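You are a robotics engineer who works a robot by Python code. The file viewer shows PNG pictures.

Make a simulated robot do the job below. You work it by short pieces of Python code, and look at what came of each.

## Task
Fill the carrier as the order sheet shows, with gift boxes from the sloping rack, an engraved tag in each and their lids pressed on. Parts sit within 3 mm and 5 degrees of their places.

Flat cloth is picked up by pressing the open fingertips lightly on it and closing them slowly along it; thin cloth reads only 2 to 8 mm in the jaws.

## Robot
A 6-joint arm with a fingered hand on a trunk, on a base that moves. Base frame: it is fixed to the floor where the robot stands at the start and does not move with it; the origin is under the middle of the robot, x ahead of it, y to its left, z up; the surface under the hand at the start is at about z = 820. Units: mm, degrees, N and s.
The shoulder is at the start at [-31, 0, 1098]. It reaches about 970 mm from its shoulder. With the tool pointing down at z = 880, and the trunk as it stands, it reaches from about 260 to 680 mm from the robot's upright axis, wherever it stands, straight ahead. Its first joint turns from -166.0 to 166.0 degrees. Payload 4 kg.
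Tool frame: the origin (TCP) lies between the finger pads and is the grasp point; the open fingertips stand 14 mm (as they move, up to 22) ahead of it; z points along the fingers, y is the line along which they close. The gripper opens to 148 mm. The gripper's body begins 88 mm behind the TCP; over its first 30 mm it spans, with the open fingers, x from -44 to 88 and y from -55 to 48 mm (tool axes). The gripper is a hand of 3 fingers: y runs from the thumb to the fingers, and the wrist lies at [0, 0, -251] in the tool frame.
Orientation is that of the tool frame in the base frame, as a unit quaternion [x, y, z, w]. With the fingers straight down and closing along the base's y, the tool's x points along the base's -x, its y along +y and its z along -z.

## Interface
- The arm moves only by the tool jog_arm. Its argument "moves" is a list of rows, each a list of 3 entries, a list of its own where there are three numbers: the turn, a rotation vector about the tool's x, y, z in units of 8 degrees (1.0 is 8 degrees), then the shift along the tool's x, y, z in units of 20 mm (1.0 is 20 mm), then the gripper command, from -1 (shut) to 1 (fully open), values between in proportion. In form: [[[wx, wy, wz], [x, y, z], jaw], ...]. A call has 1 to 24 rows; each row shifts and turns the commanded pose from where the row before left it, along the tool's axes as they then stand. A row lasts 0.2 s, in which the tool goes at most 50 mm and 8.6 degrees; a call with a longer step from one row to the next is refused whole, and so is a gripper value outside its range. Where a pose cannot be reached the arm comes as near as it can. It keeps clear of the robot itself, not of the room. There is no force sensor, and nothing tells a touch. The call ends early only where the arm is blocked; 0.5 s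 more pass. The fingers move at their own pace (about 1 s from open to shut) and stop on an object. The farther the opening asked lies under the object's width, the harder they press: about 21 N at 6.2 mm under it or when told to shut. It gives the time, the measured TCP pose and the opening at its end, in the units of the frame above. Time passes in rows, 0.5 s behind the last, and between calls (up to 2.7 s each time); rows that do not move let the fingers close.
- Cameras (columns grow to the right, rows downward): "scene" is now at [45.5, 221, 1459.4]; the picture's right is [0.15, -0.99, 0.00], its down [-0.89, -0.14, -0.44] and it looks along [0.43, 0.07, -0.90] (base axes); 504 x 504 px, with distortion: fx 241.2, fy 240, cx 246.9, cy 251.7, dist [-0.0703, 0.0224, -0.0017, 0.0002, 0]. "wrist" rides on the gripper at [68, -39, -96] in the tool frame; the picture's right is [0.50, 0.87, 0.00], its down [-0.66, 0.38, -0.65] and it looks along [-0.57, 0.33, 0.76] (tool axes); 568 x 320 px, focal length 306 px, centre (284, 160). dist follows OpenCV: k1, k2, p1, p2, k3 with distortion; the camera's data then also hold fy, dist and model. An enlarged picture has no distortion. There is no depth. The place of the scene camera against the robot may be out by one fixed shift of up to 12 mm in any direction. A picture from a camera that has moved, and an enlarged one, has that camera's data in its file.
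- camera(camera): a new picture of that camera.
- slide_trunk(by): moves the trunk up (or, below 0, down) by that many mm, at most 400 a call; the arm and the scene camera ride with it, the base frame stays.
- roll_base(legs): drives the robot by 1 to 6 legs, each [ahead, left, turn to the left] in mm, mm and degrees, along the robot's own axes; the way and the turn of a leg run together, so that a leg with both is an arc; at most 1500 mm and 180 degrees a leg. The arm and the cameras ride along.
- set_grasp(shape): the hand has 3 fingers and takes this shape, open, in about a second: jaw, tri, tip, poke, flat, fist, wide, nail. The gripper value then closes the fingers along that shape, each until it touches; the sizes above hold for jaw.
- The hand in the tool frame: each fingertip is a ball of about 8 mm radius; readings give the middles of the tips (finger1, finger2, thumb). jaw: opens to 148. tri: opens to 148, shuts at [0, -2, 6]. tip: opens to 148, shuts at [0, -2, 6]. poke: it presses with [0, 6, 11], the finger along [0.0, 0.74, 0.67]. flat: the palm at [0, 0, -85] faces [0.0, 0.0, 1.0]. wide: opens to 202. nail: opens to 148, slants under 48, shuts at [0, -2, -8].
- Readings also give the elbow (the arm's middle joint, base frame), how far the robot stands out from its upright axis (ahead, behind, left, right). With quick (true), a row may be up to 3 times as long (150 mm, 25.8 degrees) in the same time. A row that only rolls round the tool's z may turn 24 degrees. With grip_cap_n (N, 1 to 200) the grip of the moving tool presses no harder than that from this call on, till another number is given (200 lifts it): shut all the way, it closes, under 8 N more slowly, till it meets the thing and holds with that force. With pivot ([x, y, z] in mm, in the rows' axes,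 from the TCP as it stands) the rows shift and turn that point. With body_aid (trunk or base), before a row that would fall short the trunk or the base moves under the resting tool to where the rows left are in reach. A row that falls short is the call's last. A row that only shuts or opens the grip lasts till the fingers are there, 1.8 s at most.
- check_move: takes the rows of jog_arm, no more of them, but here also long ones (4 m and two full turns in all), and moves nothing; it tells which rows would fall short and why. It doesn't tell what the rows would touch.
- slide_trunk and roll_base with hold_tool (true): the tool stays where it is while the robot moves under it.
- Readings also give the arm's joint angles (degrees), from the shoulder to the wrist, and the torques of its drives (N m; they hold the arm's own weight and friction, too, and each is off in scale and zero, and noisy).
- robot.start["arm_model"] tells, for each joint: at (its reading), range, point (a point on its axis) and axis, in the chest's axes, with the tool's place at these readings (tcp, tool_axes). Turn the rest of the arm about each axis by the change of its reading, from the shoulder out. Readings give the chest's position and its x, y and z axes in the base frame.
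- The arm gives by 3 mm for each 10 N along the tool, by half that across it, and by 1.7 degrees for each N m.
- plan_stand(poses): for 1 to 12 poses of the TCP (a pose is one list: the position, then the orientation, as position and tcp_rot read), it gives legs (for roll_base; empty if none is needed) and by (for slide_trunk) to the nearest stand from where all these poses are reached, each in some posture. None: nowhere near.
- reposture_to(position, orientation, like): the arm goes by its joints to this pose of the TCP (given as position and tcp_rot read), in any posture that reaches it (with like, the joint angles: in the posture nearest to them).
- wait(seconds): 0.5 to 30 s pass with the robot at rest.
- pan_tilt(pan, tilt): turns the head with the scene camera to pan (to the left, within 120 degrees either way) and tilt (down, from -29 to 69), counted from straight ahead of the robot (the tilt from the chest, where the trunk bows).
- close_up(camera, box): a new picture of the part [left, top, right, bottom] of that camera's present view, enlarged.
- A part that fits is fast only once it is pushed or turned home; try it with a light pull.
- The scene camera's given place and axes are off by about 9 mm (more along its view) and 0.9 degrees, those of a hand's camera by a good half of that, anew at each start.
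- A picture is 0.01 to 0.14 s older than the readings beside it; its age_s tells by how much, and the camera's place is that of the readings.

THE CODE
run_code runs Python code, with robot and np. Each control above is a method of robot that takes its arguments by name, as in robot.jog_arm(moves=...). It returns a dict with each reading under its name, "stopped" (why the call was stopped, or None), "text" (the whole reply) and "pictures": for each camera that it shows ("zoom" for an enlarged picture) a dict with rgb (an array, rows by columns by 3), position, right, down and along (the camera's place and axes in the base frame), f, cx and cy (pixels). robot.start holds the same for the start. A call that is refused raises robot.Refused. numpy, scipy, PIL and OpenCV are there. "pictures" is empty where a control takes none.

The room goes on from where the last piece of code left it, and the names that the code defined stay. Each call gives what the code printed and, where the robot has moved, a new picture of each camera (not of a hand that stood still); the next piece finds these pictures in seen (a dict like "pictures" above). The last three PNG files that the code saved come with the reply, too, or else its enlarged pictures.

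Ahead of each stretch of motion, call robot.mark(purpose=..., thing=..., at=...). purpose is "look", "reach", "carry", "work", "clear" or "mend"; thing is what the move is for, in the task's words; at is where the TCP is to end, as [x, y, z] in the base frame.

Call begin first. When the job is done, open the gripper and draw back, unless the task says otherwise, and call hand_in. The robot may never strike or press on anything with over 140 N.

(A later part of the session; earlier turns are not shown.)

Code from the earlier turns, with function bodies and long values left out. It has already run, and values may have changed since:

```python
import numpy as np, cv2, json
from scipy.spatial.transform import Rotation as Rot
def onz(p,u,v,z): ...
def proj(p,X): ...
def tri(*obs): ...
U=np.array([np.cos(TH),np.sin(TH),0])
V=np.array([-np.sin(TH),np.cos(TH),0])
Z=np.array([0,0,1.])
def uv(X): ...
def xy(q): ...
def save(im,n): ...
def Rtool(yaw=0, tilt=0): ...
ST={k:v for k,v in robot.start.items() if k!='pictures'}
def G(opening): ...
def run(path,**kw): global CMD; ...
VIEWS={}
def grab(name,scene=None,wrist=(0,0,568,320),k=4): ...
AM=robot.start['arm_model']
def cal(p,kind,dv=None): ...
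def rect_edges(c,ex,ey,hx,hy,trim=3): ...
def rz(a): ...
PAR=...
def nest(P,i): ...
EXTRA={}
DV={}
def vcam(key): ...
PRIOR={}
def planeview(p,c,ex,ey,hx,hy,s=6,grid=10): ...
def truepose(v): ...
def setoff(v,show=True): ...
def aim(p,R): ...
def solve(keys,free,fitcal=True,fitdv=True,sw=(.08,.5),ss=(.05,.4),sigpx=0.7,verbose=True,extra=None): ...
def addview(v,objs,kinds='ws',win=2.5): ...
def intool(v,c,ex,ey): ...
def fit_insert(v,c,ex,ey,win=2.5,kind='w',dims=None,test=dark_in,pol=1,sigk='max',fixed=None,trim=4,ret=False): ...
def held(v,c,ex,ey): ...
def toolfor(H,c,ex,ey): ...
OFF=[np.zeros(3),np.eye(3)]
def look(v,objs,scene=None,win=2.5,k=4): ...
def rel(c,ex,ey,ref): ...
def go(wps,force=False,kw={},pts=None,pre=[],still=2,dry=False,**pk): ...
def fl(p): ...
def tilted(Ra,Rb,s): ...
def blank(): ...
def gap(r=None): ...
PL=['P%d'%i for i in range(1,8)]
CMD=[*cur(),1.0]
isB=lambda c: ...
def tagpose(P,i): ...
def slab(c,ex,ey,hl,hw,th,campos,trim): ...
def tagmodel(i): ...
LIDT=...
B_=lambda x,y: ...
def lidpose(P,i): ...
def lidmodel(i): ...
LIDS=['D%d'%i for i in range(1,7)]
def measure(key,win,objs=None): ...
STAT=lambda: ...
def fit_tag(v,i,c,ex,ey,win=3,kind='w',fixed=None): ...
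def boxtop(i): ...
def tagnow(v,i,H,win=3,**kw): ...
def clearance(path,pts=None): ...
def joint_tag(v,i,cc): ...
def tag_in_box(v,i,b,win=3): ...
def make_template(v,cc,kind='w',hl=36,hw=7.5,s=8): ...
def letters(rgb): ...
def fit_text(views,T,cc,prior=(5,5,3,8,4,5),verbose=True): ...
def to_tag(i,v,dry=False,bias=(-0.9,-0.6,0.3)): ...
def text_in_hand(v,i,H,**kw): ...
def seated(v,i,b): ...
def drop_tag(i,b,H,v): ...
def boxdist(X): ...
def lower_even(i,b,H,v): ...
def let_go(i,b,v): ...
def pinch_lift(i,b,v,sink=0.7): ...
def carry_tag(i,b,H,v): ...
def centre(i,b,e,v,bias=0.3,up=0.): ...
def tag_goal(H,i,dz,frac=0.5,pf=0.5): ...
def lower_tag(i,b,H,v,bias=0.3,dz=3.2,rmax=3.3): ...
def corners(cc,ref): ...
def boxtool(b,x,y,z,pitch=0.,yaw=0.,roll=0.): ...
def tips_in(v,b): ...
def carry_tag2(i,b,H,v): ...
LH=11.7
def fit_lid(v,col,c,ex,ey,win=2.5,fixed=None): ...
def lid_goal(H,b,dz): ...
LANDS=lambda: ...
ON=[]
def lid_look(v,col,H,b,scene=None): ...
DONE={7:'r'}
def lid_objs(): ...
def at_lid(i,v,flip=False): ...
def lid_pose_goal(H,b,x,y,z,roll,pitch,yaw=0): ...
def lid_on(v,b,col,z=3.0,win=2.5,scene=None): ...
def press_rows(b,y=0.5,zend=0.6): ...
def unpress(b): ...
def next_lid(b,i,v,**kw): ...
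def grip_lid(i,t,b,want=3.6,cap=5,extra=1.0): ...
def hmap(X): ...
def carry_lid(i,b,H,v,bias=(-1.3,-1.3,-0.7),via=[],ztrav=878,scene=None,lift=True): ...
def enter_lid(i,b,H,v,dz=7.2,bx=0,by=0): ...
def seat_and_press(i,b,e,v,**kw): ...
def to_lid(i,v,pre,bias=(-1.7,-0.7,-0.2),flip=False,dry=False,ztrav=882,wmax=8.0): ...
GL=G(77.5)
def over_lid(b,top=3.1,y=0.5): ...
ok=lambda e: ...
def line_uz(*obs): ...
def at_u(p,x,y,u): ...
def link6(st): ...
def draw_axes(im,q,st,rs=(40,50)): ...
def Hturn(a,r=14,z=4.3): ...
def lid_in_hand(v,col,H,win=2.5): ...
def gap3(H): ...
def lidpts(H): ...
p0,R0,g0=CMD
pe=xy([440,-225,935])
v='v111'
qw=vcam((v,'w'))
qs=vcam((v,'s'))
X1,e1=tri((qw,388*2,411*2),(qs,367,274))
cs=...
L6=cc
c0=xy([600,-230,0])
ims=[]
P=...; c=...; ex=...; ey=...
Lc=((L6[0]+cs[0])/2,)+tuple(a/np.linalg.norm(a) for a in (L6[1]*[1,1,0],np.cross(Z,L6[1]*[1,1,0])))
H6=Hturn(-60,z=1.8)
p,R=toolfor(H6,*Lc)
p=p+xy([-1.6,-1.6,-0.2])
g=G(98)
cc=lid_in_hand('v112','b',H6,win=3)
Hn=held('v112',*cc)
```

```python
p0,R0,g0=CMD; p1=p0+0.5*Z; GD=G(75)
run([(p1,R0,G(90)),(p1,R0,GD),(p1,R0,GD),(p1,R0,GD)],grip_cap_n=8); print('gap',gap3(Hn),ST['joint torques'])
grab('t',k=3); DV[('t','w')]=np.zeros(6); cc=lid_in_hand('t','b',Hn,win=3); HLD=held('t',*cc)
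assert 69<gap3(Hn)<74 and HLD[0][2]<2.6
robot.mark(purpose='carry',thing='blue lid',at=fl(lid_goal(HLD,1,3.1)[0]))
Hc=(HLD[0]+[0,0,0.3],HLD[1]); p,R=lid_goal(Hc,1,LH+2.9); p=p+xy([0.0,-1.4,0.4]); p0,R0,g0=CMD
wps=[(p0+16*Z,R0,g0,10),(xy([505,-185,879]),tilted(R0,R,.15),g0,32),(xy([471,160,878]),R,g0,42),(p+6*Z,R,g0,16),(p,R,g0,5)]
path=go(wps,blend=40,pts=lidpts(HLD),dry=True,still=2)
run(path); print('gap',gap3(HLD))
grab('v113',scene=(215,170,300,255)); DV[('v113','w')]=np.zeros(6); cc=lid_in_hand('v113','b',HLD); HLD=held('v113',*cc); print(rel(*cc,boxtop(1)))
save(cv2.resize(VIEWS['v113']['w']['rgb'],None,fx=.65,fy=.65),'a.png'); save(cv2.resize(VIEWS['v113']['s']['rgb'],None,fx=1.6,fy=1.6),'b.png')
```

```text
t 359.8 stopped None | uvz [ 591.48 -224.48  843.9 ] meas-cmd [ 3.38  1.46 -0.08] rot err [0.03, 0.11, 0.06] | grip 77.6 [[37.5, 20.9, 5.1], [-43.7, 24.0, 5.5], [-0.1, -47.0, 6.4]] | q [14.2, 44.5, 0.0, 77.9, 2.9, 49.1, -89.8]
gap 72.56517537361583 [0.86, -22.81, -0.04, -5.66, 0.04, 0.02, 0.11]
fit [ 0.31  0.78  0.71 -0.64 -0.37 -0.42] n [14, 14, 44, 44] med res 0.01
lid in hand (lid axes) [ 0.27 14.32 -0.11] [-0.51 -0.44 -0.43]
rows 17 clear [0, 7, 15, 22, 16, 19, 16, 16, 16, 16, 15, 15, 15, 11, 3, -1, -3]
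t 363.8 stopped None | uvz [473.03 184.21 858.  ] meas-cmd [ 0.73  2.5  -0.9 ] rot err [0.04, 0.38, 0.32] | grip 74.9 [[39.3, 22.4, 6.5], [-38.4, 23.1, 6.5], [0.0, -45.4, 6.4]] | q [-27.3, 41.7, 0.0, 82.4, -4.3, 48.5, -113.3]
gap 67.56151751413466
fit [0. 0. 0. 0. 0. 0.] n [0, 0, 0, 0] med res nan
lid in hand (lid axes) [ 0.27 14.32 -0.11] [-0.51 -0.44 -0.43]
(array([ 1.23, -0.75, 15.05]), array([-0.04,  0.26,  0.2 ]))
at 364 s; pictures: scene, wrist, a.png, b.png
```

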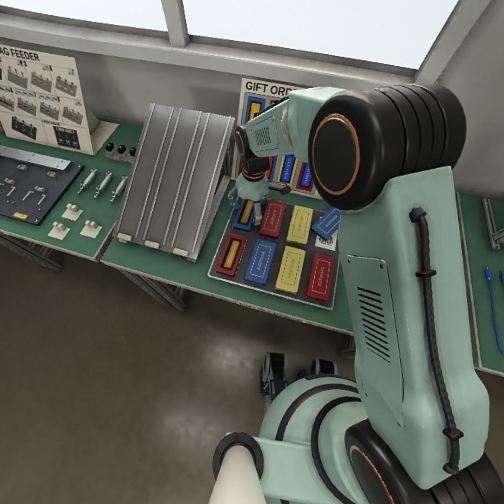

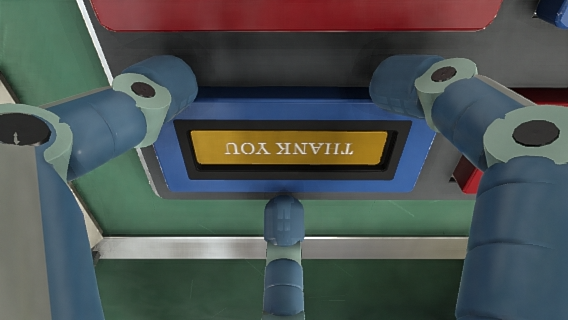

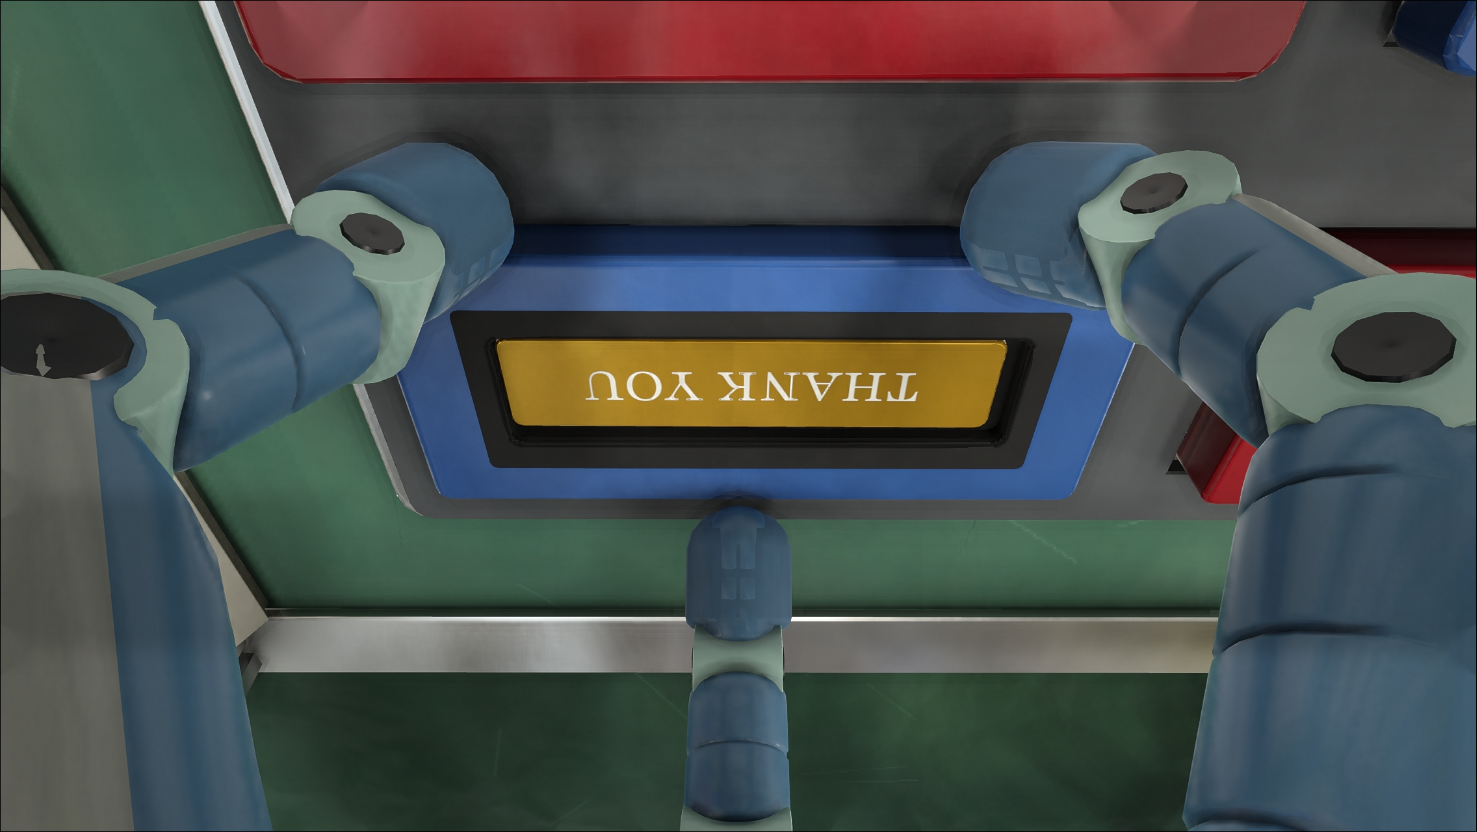

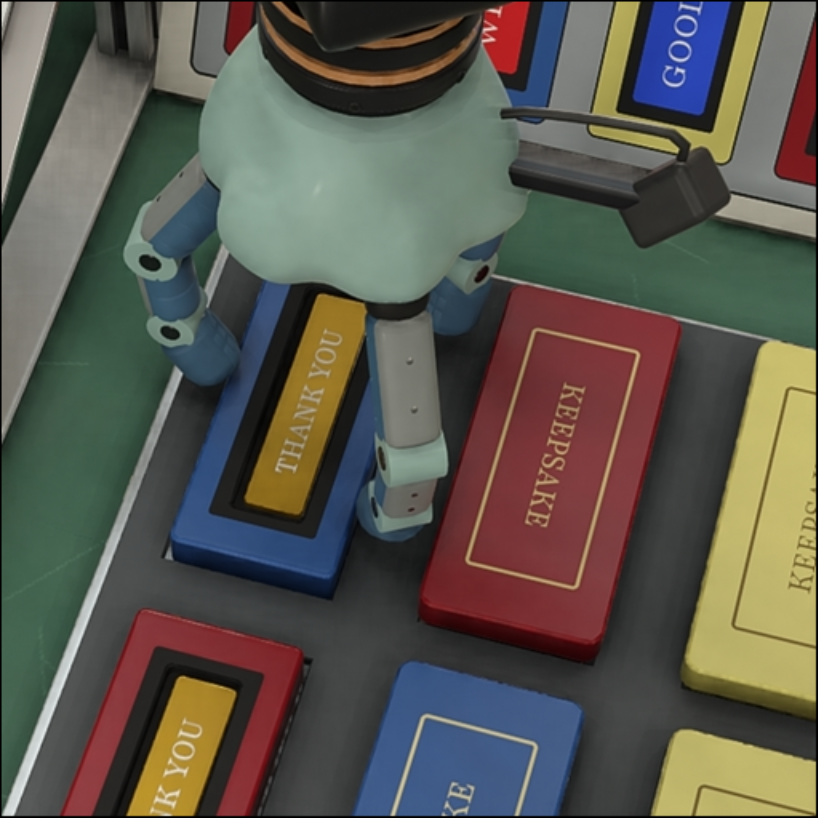

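```python
d=grab('v113x',scene=(290,185,375,270),wrist=None); qs=cal(d['s'],'s',None)
save(cv2.resize(d['s']['rgb'],None,fx=1.8,fy=1.8,interpolation=cv2.INTER_CUBIC),'a.png')
im=planeview(qs,xy([470,-60,844.8]),U,V,100,100,s=4,grid=20); save(im,'b.png')
```

```text
at 364 s; pictures: a.png, b.png
```

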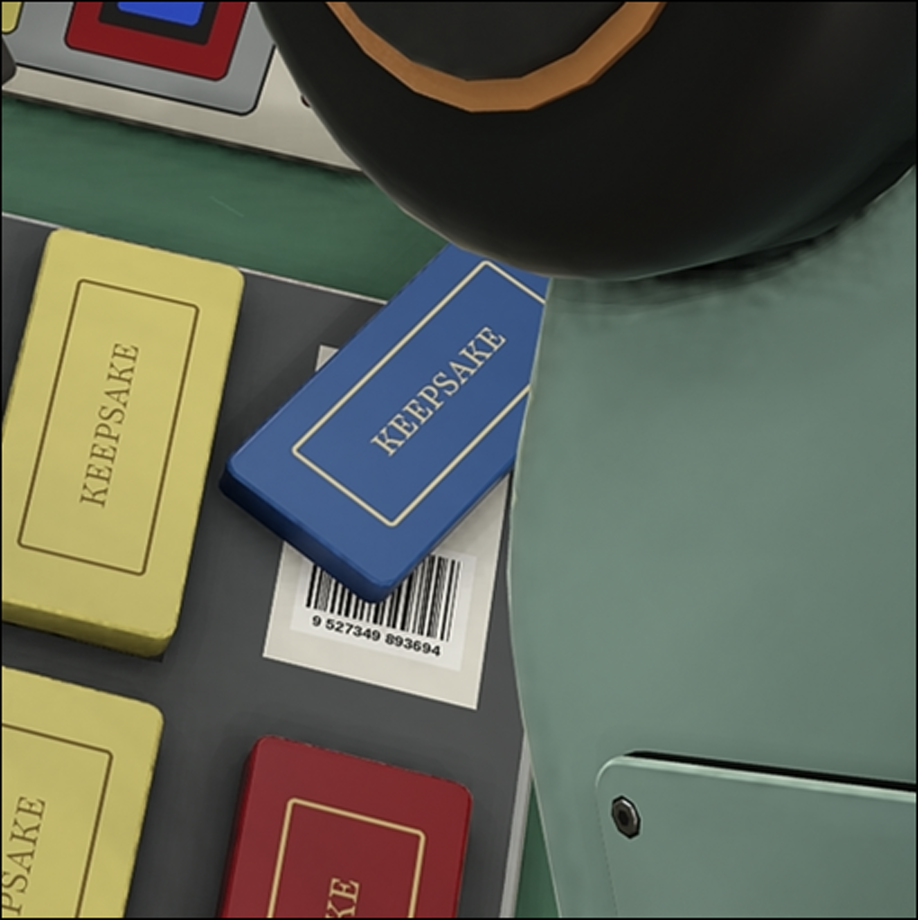

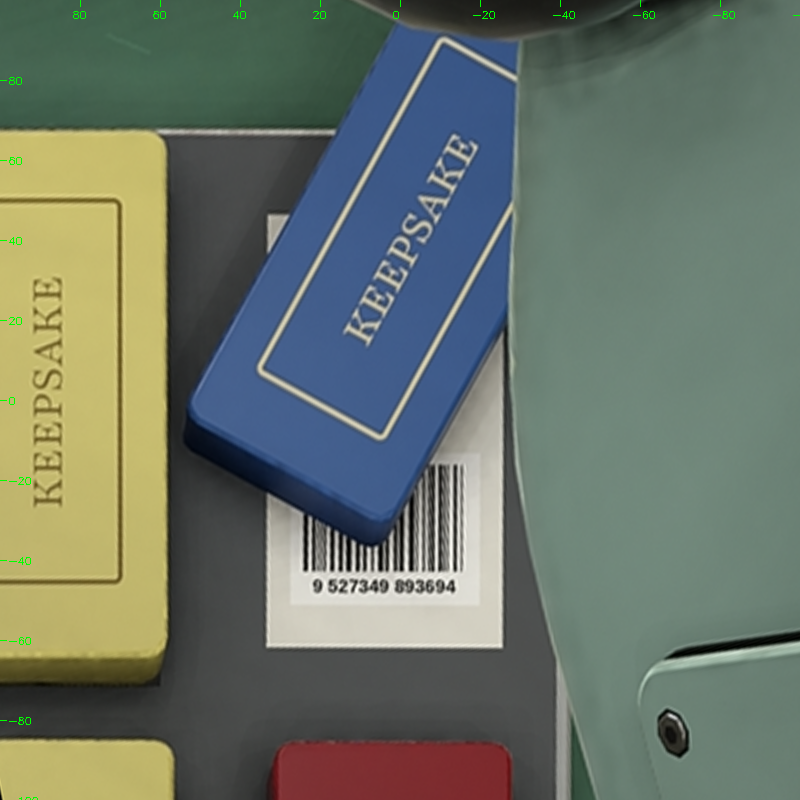

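```python
VIEWS['v113x']=d; DV[('v113x','s')]=np.zeros(6)
Rr=rz(-29); cs=fit_insert('v113x',xy([510.5,-63,844.8]),Rr@U,Rr@V,win=3,kind='s',dims=(PAR['fl']/2,PAR['fw']/2),test=LIDT['b'][2],pol=2,sigk='r',trim=3,fixed=[5,5,.05,.1,.1,5]); print(uv(cs[0]),np.degrees(np.arctan2(*uv(cs[1])[[1,0]])))
Lc=cs
M=Rot.from_rotvec([0,np.radians(-1.0),0]).as_matrix()@np.diag([-1.,1,-1]); Hs=(np.array([16,-9.5,3.7]),M)
p,R=toolfor(Hs,*Lc); g=G(92)
print('tips',[uv(p+R@np.array(f)).round(1).tolist() for f in([46.8,29,7.8],[-46.8,29,7.8],[0,-52,7.8])])
robot.mark(purpose='mend',thing='blue lid',at=fl(p)); p=p+xy([-1.4,-1.0,-0.3]); p0,R0,g0=CMD
go([(p0+24*Z,R0,G(85),14),(xy([490,60,890]),tilted(R0,R,.6),g,40),(p+36*Z+xy([-3,12,0]),R,g,35),(p+17*Z,R,g,14)],blend=20)
look('v114',['L','S7','S6']); cc=fit_lid('v114','b',*Lc,fixed=[5,5,.3,.3,.3,5]); print(rel(*cc,Lc)); Lc=cc; print(intool('v114',*cc))
save(cv2.resize(VIEWS['v114']['w']['rgb'],None,fx=.5,fy=.5),'a.png')
```

```text
fit [-0.06  0.06 -0.   -0.    0.01  0.02] n [7, 14, 44, 30] med res 0.01
[510.47 -62.92 844.8 ] -28.9786867629758
tips [[502.1, -14.3, 841.2], [584.0, -59.6, 839.6], [503.8, -107.8, 840.4]]
rows 16 clear [2, 14, 20, 21, 22, 23, 25, 26, 26, 26, 25, 23, 22, 17, 9, 3]
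t 367.5 stopped None | uvz [530.13 -61.37 865.  ] meas-cmd [2.41 2.02 0.08] rot err [0.23, 0.18, 0.48] | grip 91.3 [[45.8, 27.7, 6.0], [-46.4, 26.8, 5.9], [0.1, -53.8, 6.0]] | q [-1.8, 35.3, 0.0, 92.4, 0.8, 44.3, -52.7]

('v114', 'w') 4 rms 0.08 med 0.07 [ 0.03  0.02 -0.02  0.46 -0.79  0.02]
true-cmd [ 1.71  2.76 -1.26] [0.24 0.05 0.47]
fit [ 0.49  0.84 -0.68 -0.   -0.03  0.12] n [14, 0, 42, 32] med res 0.02
(array([ 0.49,  0.84, -0.68]), array([-0.  , -0.03,  0.12]))
(array([ 14.67, -10.29,  19.8 ]), array([ 0.19, -1.19,  0.35]))
at 368 s; pictures: scene, wrist, a.png
```

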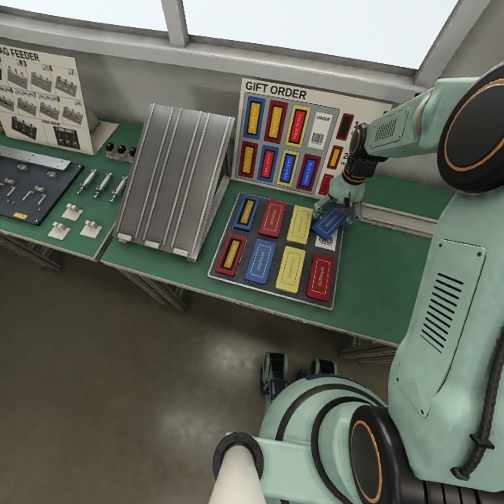

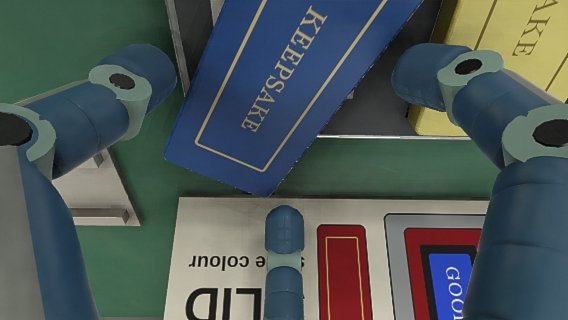

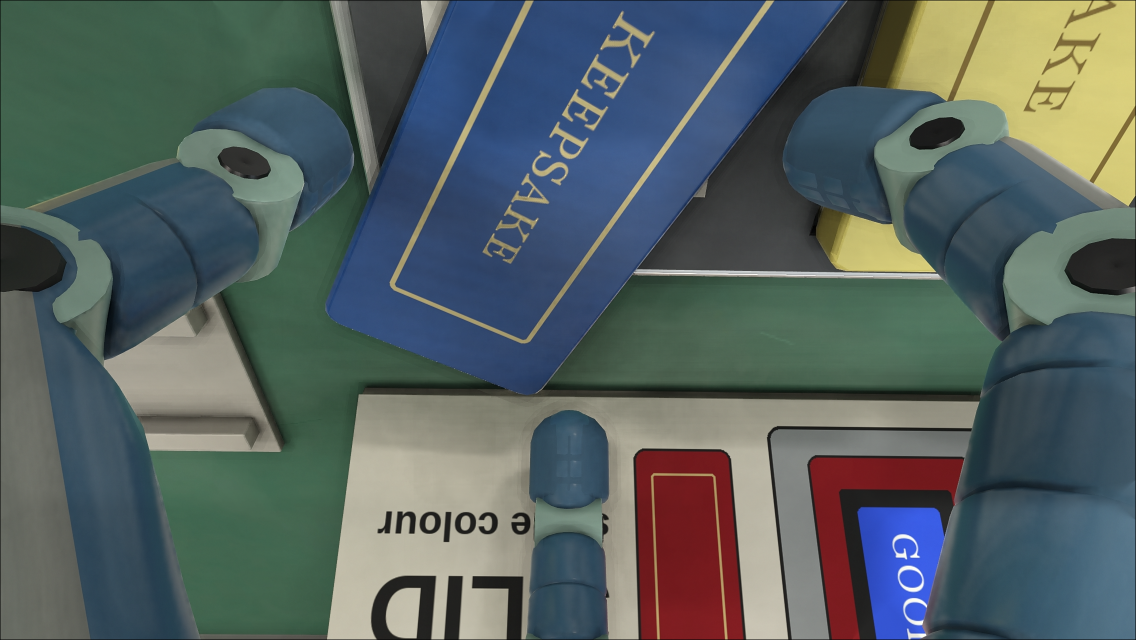

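```python
Hs=(np.array([15.5,-9.8,3.8]),M); p,R=aim(*toolfor(Hs,*Lc)); g=CMD[2]
run([(p+10*Z,R,g),(p+4*Z,R,g),(p+0.8*Z,R,g),(p,R,g)])
grab('t',k=3); DV[('t','w')]=np.zeros(6); cc=lid_in_hand('t','b',Hs); Hn=held('t',*cc); print(ST['joint torques'])
p0,R0,g0=CMD; p1=p0-np.clip(Hn[0][2]-3.7,-1,2)*Z; p2=p1-0.8*Z
run([(p1,R0,GL),(p1,R0,GL),(p2,R0,GL)],grip_cap_n=5); print('gap',gap(),ST['joint torques'])
grab('t',k=3); DV[('t','w')]=np.zeros(6); cc=lid_in_hand('t','b',Hn); HLD=held('t',*cc)
robot.mark(purpose='carry',thing='blue lid',at=fl(lid_goal(HLD,1,3.1)[0]))
p0,R0,g0=CMD
r=run([(p0+4*Z,R0,g0),(p0+12*Z,R0,g0),(p0+20*Z-2*U,R0,g0)]); print(gap())
grab('t',k=3); DV[('t','w')]=np.zeros(6); cc=lid_in_hand('t','b',HLD); HLD=held('t',*cc)
save(cv2.resize(VIEWS['t']['w']['rgb'],None,fx=.6,fy=.6),'a.png')
```

```text
t 368.6 stopped None | uvz [529.59 -63.3  849.3 ] meas-cmd [1.63 0.81 0.38] rot err [-0.07, 0.12, 0.26] | grip 91.3 [[45.8, 27.7, 6.0], [-46.4, 26.8, 5.9], [0.1, -53.8, 6.0]] | q [-2.0, 36.9, 0.0, 92.5, 0.0, 42.5, -51.5]
fit [ 0.21 -0.08 -0.44  0.25  0.2   0.11] n [14, 0, 44, 34] med res 0.02
lid in hand (lid axes) [-15.28 -11.88  -4.24] [ 0.25 -0.8   0.12]
[0.46, -20.36, -0.51, -5.25, 0.12, 0.04, 0.08]
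t 370.1 stopped None | uvz [529.85 -63.49 849.2 ] meas-cmd [1.89 0.62 1.62] rot err [-0.02, 0.23, 0.26] | grip 78.3 [[38.0, 23.9, 6.1], [-39.0, 23.8, 6.6], [-0.3, -49.7, 6.0]] | q [-1.9, 37.0, 0.0, 92.4, 0.3, 42.6, -51.8]
gap 73.55000000000001 [-0.35, -19.27, -0.26, -4.19, -0.01, 0.09, 0.07]
fit [ 0.12 -1.31  0.37 -0.1  -0.15 -0.6 ] n [14, 0, 44, 34] med res 0.02
lid in hand (lid axes) [-15.16 -13.19  -3.88] [ 0.15 -0.95 -0.49]
t 371.2 stopped None | uvz [526.15 -62.58 867.5 ] meas-cmd [ 0.19  1.53 -0.08] rot err [-0.01, -0.03, 0.26] | grip 78.5 [[38.8, 23.3, 6.2], [-38.9, 23.1, 5.4], [-0.3, -49.7, 6.0]] | q [-2.0, 34.8, 0.0, 93.0, 0.0, 44.2, -51.5]
72.9
fit [-0.35 -0.12 -0.2  -0.01 -0.02  0.48] n [14, 0, 43, 34] med res 0.02
lid in hand (lid axes) [-15.51 -13.31  -4.09] [ 0.13 -0.96 -0.  ]
at 371 s; pictures: scene, wrist, a.png
```

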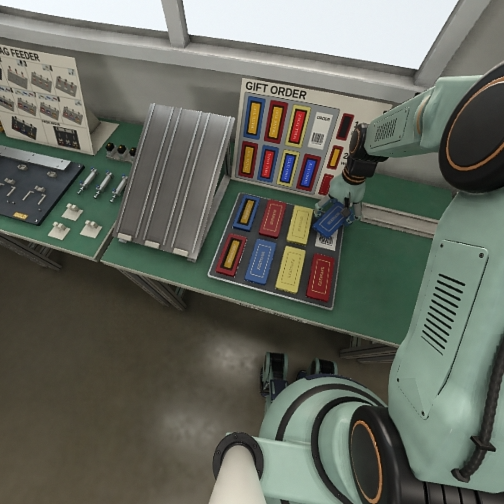

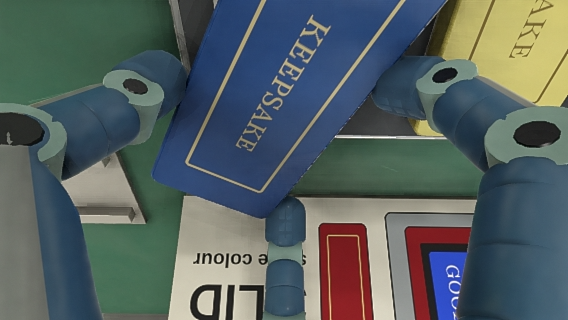

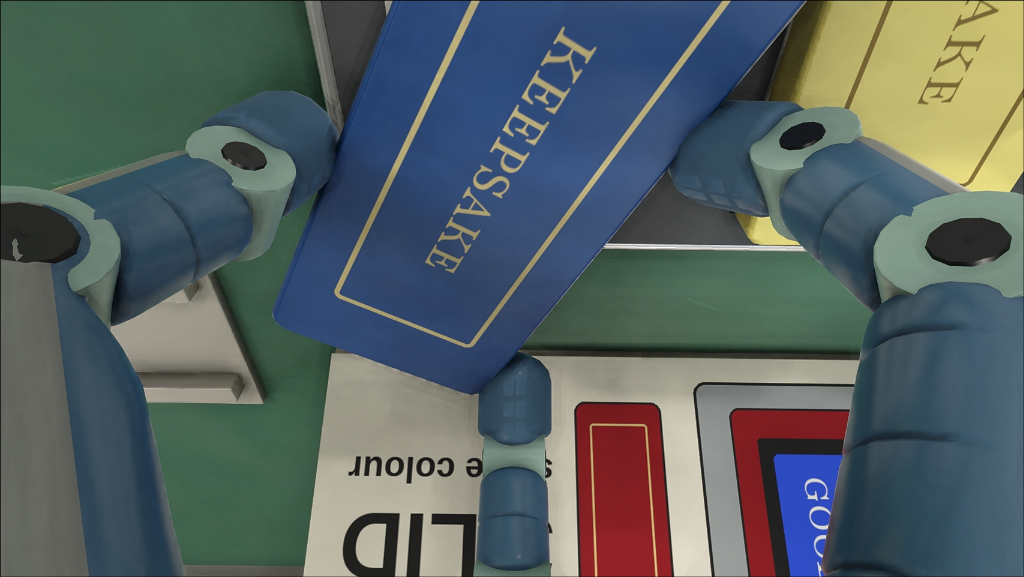

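```python
Hc=(HLD[0]+[0,0.9,0.6],HLD[1]); p,R=lid_goal(Hc,1,LH+2.9); p=p+xy([-1.0,-1.5,0.2]); p0,R0,g0=CMD
go([(xy([515,-40,877]),tilted(R0,R,.12),g0,24),(np.array([*(p-25*V)[:2],876]),R,g0,38),(p+6*Z,R,g0,16),(p,R,g0,5)],blend=18,pts=lidpts(HLD),still=2); print(gap())
grab('v115',scene=(215,170,300,255)); DV[('v115','w')]=np.zeros(6); cc=lid_in_hand('v115','b',HLD); HLD=held('v115',*cc); print(rel(*cc,boxtop(1)))
save(cv2.resize(VIEWS['v115']['w']['rgb'],None,fx=.65,fy=.65),'a.png'); save(cv2.resize(VIEWS['v115']['s']['rgb'],None,fx=1.6,fy=1.6),'b.png')
```

```text
rows 12 clear [8, 13, 14, 13, 13, 13, 13, 13, 10, 5, 2, 0]
t 374.1 stopped None | uvz [486.1  209.58 862.1 ] meas-cmd [ 0.75  2.27 -0.74] rot err [-0.04, 0.11, 0.36] | grip 77.9 [[40.2, 22.4, 6.7], [-39.6, 23.2, 6.0], [0.1, -47.0, 5.1]] | q [-28.8, 45.3, 0.0, 74.2, -4.6, 53.8, -51.4]
69.8
fit [  0.77   1.01 -11.14   0.02  -0.11  -0.25] n [14, 0, 42, 33] med res 0.02
lid in hand (lid axes) [-14.55 -12.28 -15.21] [ 0.16 -1.08 -0.25]
(array([-0.59,  0.51,  4.57]), array([-0.05, -0.01,  0.02]))
at 374 s; pictures: scene, wrist, a.png, b.png
```

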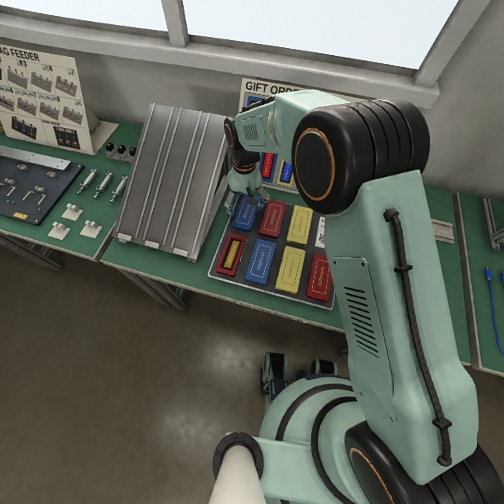

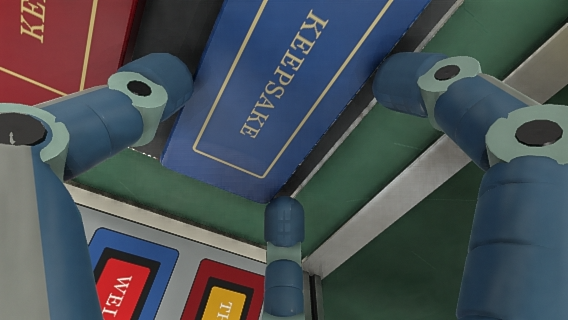

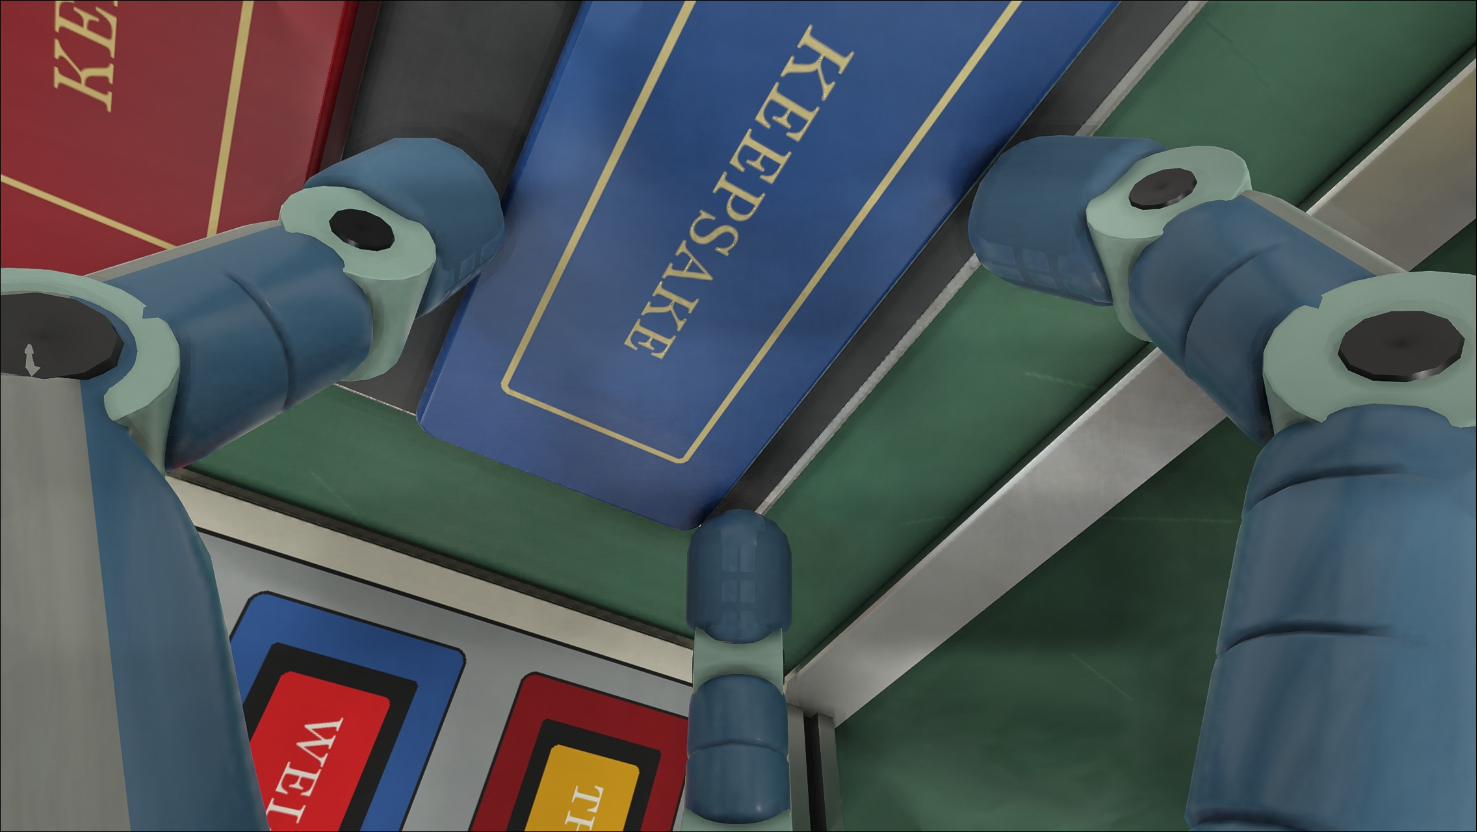

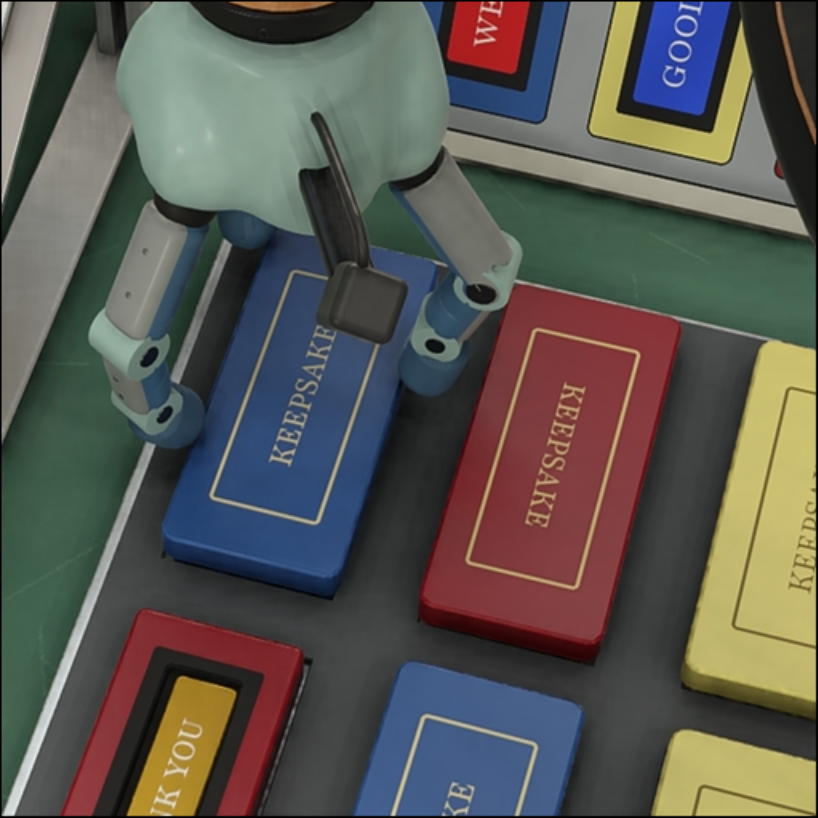

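```python
def lid_obj(b,col,a,bb,r,h=3.1):
    PAR['E%da'%b],PAR['E%db'%b],PAR['E%dr'%b],PAR['E%dh'%b]=a,bb,r,h
    def m(P,cp):
        pol,kd,test=LIDT[col]; c,ex,ey=nest(P,b); R=rz(P['E%dr'%b]); c=c+ex*P['E%da'%b]+ey*P['E%db'%b]+Z*(P['bh']+P['E%dh'%b])
        return [(*e,pol,test,kd) for e in rect_edges(c,R@ex,R@ey,P['fl']/2,P['fw']/2,3)]
    EXTRA['E%d'%b]=m
    if 'E%d'%b not in ON: ON.append('E%d'%b)
lid_obj(2,'r',0.95,0.6,0.38); lid_obj(3,'y',1.1,0.7,0.32); lid_obj(5,'b',1.1,-0.3,-0.44); lid_obj(6,'y',1.3,-0.8,-0.22); lid_obj(7,'r',0.55,0.76,-0.3)
ks=addview('v115',['S4','S5','S6','E2','P4'],kinds='w'); solve(ks,[],fitcal=False,sw=(.07,.65)); setoff('v115')
c,ex,ey=boxtop(1); cc=fit_lid('v115','b',c+4*Z,ex,ey); e=rel(*cc,boxtop(1)); print(e)
assert e[0][2]<5.5 and abs(e[1][0])<1.5 and abs(e[1][1])<1
robot.mark(purpose='work',thing='blue lid',at=fl(boxtop(1)[0]+17*Z))
OFF[0][2]=0.3; pc,Rp=aim(*boxtool(1,0,0.5,4+15)); p0,R0,g0=CMD; zc=pc[2]+3.6; pa=np.array([*p0[:2],zc]); pb=np.array([*pc[:2],zc])
path=[(p0+(pa-p0)*.5,R0,G(90)),(pa,R0,G(90))]+[(pa+(pb-pa)*s,tilted(R0,Rp,s),G(w)) for s,w in((.3,65),(.65,35),(1,8))]+[(pb,Rp,-1)]
sv=CMD[0]; CMD[0]=pb; path+=press_rows(1); CMD[0]=sv
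run(path,grip_cap_n=200)
e=lid_on('v116',1,'b',z=2.4)
```

```text
('v115', 'w') 17 rms 0.45 med 0.46 [ 0.05  0.01  0.   -0.53  0.24  0.37]
true-cmd [0.16 1.71 0.08] [-0.09  0.15  0.27]
fit [-0.05  0.23  0.4  -0.06  0.04  0.02] n [14, 0, 43, 33] med res 0.02
(array([-0.05,  0.23,  4.4 ]), array([-0.06,  0.04,  0.02]))
t 377.9 stopped None | uvz [471.28 198.91 861.6 ] meas-cmd [ 0.69  1.7  17.36] rot err [0.42, -0.28, 0.4] | grip 0.0 [[6.1, 3.7, 5.7], [-5.0, 3.9, 6.4], [-0.4, -5.0, 5.7]] | q [-28.9, 42.5, 0.0, 80.5, -5.6, 48.7, -50.4]

('v116', 'w') 13 rms 0.26 med 0.19 [-0.02 -0.    0.11 -0.63  0.51  0.52]
true-cmd [ 1.85  0.9  17.93] [ 0.38 -0.35  0.52]
fit [-0.33 -0.08  0.7  -0.22  0.25  0.07] n [8, 9, 13, 25] med res 0.04
lid - box (array([-0.33, -0.08,  3.1 ]), array([-0.22,  0.25,  0.07])) vs nest (array([ 0.19, -1.03, 13.65]), array([-0.22,  0.25,  0.08])) [0.17, 3.04, -0.33, 5.01, 0.16, -0.42, 0.04]
tcp [ 1.69 -0.3  18.53] tips [[-4.4, 3.4, 12.8], [6.7, 3.7, 12.2], [2.2, -5.3, 12.8]]
at 378 s; pictures: scene, wrist, a.png
```

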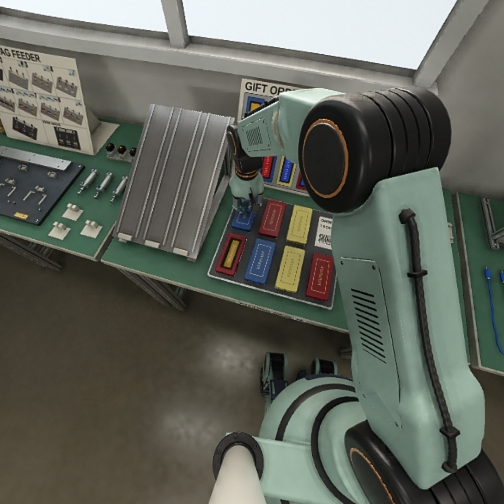

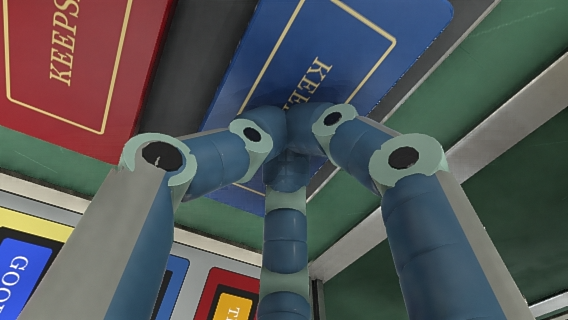

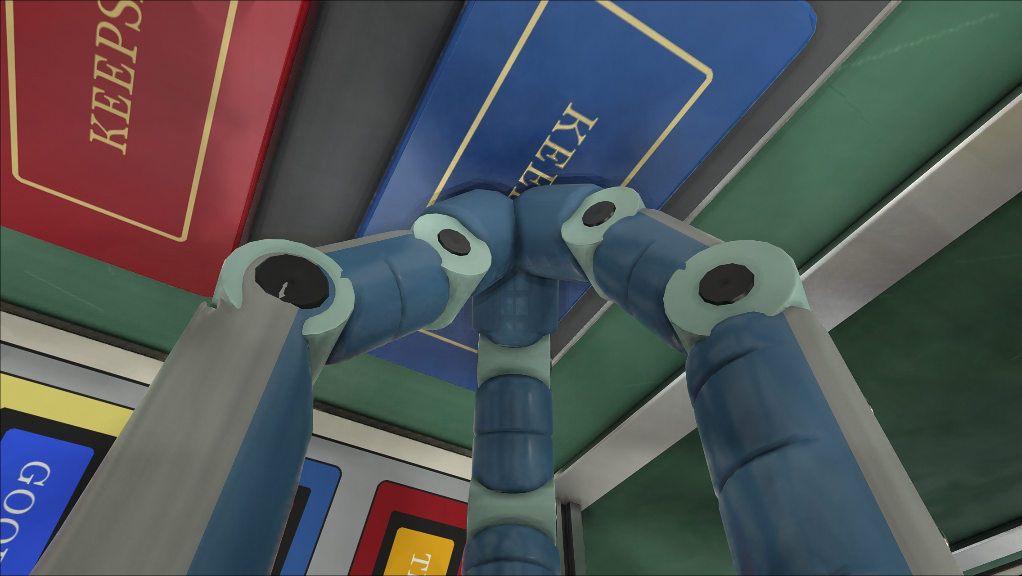

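```python
PL.remove('P1'); DONE[1]='b'; lid_obj(1,'b',0.3,-1.0,0.05)
pre=unpress(1); pe=xy([462,172,893]); R=Rtool(0,15)
robot.mark(purpose='look',thing='red lid behind the rack',at=fl(pe))
go([(pe,R,G(105),15)],pre=pre,still=2)
grab('v117',k=6,scene=(190,170,360,320))
save(cv2.resize(VIEWS['v117']['w']['rgb'],None,fx=.42,fy=.42,interpolation=cv2.INTER_AREA),'a.png')
```

```text
rows 7 clear [-8, 1, 8, 11, 15, 17, 17]
t 380.2 stopped None | uvz [462.88 173.04 892.7 ] meas-cmd [ 0.88  1.04 -0.3 ] rot err [0.24, 0.18, 0.31] | grip 103.6 [[51.6, 30.3, 6.0], [-53.1, 29.8, 5.7], [0.7, -61.4, 6.4]] | q [-31.6, 31.3, 0.0, 99.0, -25.7, 32.8, -31.3]
at 380 s; pictures: scene, wrist, a.png
```

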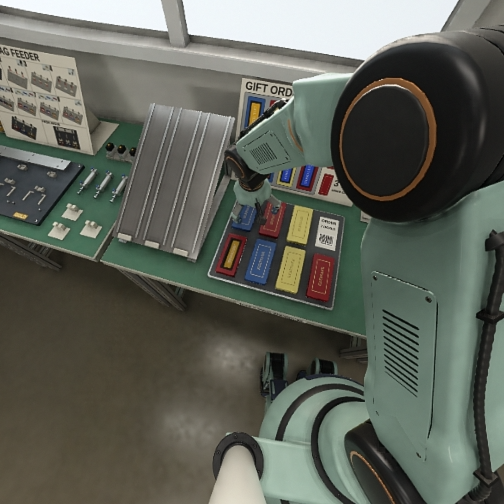

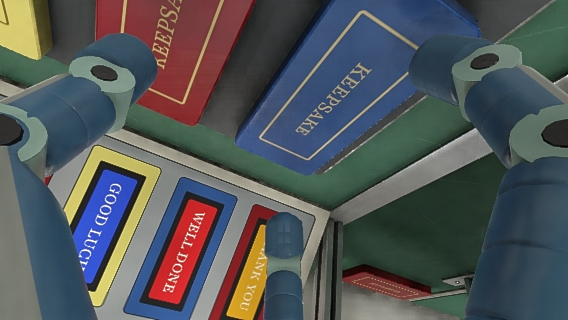

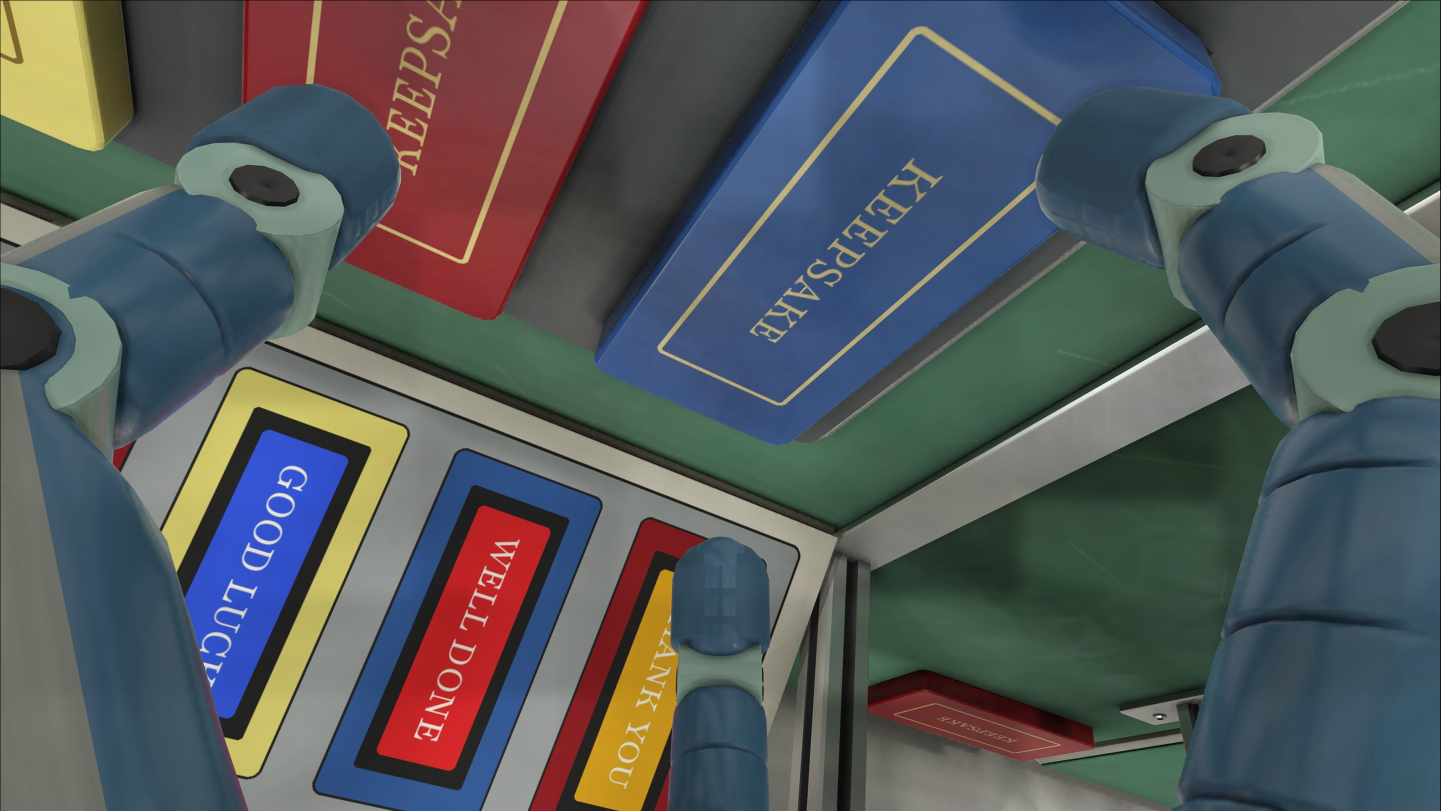

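```python
v='v117'
ks=addview(v,['S4','S5','S6','E1','E2','E3','E5','E6','E7','P4','L']); solve(ks,[],fitcal=False,sw=(.07,.65))
keys=ks+[('v115','w'),('v116','w')]
fr=['E%d%s'%(b,s) for b in (1,2) for s in 'abrh']
for k in fr: PRIOR[k]=(PAR[k],0.6)
for k in ks: measure(k,1.2)
solve(ks,fr,fitcal=False,sw=(.07,.65)); setoff(v)
q=vcam((v,'w')); s=1/.42
P=[onz(q,x*s,y*s,829.85) for x,y in((930,700),(890,717),(1062,745),(1020,758))]; print([uv(a).round(1) for a in P])
im=planeview(q,xy([720,500,829.85]),U,V,90,130,s=4,grid=20)
save(im,'a.png'); save(cv2.resize(q['rgb'][1500:1931,1950:2950],None,fx=1.4,fy=1.4,interpolation=cv2.INTER_CUBIC),'b.png')
```

```text
('v117', 'w') 40 rms 0.43 med 0.32 [-0.07  0.   -0.01 -0.1  -0.16  0.92]
('v117', 's') 82 rms 0.27 med 0.18 [-0.    0.01  0.01 -0.09  0.01  0.38]
E1a=0.10(0.11) E1b=-0.97(0.11) E1r=0.06(0.07) E1h=3.25(0.14) E2a=0.69(0.20) E2b=0.61(0.10) E2r=0.38(0.09) E2h=3.16(0.20)
('v117', 'w') 42 rms 0.32 med 0.21 [-0.07  0.02  0.02 -0.07 -0.13  0.72]
('v117', 's') 82 rms 0.28 med 0.20 [-0.    0.01  0.01 -0.11  0.01  0.38]
true-cmd [ 0.11  1.32 -0.88] [0.2  0.17 0.2 ]
[array([714.4, 437.1, 829.8]), array([758.3, 444.8, 829.8]), array([716.4, 539.3, 829.8]), array([758.4, 548.9, 829.8])]
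at 380 s; pictures: a.png, b.png
```

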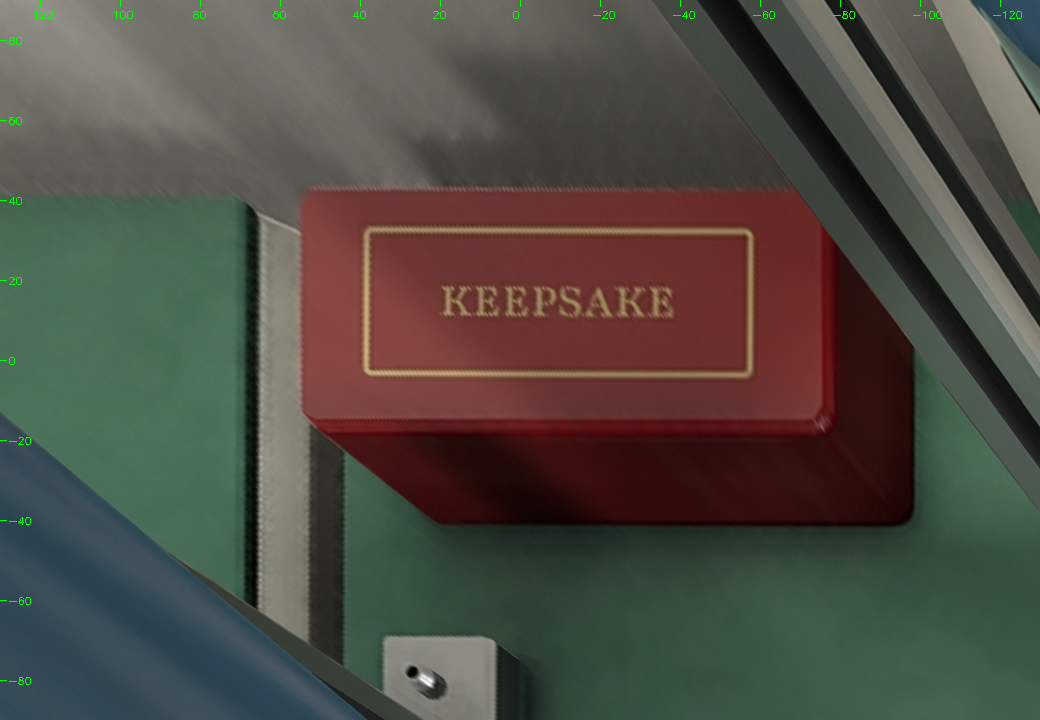

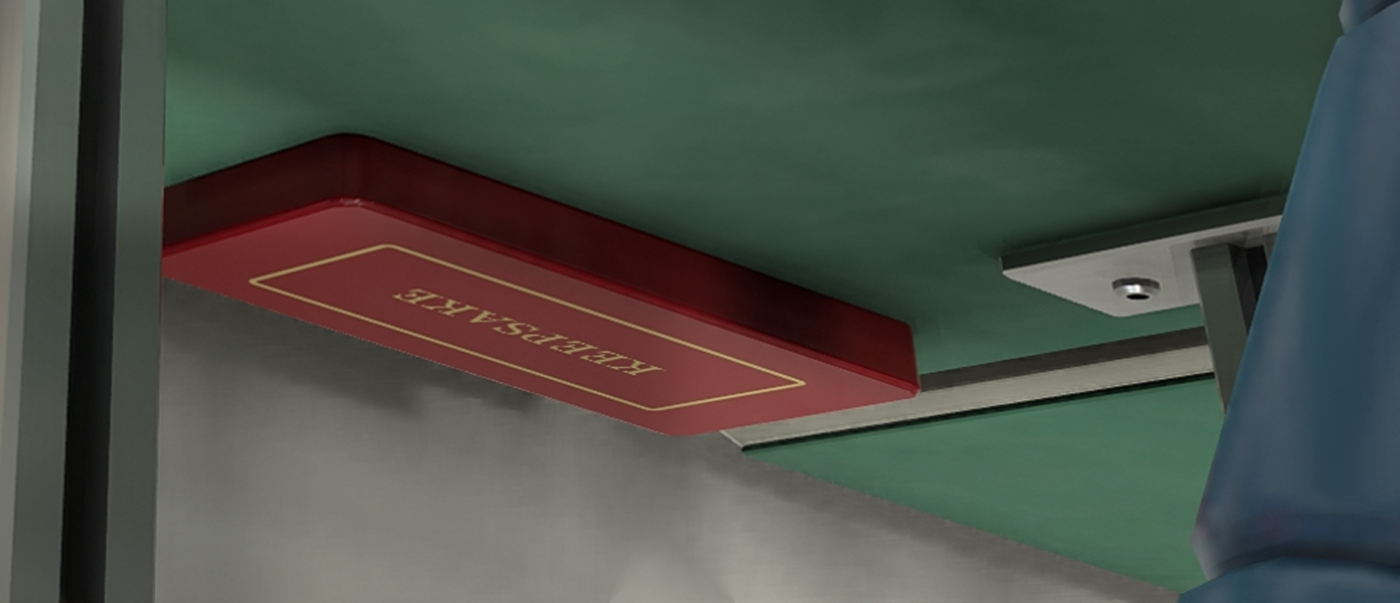

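```python
v='v117'; Rr=rz(-90.3); cc=fit_lid(v,'r',xy([734.5,490.5,829.85]),Rr@U,Rr@V,win=2,fixed=[8,8,.3,.15,.15,3]); print(uv(cc[0]),np.degrees(np.arctan2(*uv(cc[1])[[1,0]])))
PAR['D7u'],PAR['D7v']=uv(cc[0])[:2]; PAR['D7a']=float(np.degrees(np.arctan2(*uv(cc[1])[[1,0]]))); EXTRA['D7']=lidmodel(7); LIDS.append('D7')
def wristframe(st,p=None,R=None):
    q=np.array(st['joint angles'],float); 
    if p is None: p=np.array(st['position']); R=Rot.from_quat(st['tcp_rot']).as_matrix()
    # joint-6 axis in the tool frame follows from joint 7 alone
    a6=np.array(AM['tool_axes'])@np.array(AM['axis'][5]); a6=Rot.from_rotvec([0,0,-np.radians(q[6]-AM['at'][6])]).as_matrix()@a6
    l=R@a6; up=-R[:,2]; return p+251*up,np.cross(l,up),l,up
def wire(w,f,l,up,dr=38,dl=40,bf=29,bb=29,bl=29,z0=-40,z1=-80):
    L=[]; a=np.linspace(0,2*np.pi,48)
    for s in(-1,1): L.append(w+s*dl*l+dr*(np.cos(a)[:,None]*f+np.sin(a)[:,None]*up))
    for z in(z0,z1): L.append(np.array([w+z*up+x*f+y*l for x,y in((bf,bl),(bf,-bl),(-bb,-bl),(-bb,bl),(bf,bl))]))
    L.append(w-110*up+30*(np.cos(a)[:,None]*f+np.sin(a)[:,None]*l))
    return L
def drawwire(key,**kw):
    q=vcam(key); st=VIEWS[key[0]]['st']; im=q['rgb'].copy()
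    pr=truepose(key[0]) if (key[0],'w') in DV else (None,None)
    W=wristframe(st,*pr)
    for L in wire(*W,**kw): cv2.polylines(im,[proj(q,L).round().astype(np.int32)],False,(255,255,0),1)
    m=proj(q,(W[0]-45*W[3])[None])[0].astype(int); h=int(115*q['f']/np.linalg.norm(W[0]-q['position']))
    im=np.pad(im,((400,400),(400,400),(0,0))); return cv2.resize(im[400+m[1]-h:400+m[1]+h,400+m[0]-h:400+m[0]+h],(640,640),interpolation=cv2.INTER_CUBIC)
DV[('v108x','s')]=np.zeros(6)
d=grab('v117x',scene=(195,120,279,204),wrist=None); DV[('v117x','s')]=np.zeros(6)
save(np.vstack([np.hstack([drawwire(('v111','s')),drawwire(('v108x','s'))]),np.hstack([drawwire(('v117x','s')),drawwire(('v4','s'))])]),'a.png')
```

```text
fit [ 0.47 -0.41  0.17  0.05  0.15  0.36] n [14, 13, 44, 44] med res 0.03
[734.08 490.03 830.02] -89.94077355772865
at 380 s; pictures: a.png
```

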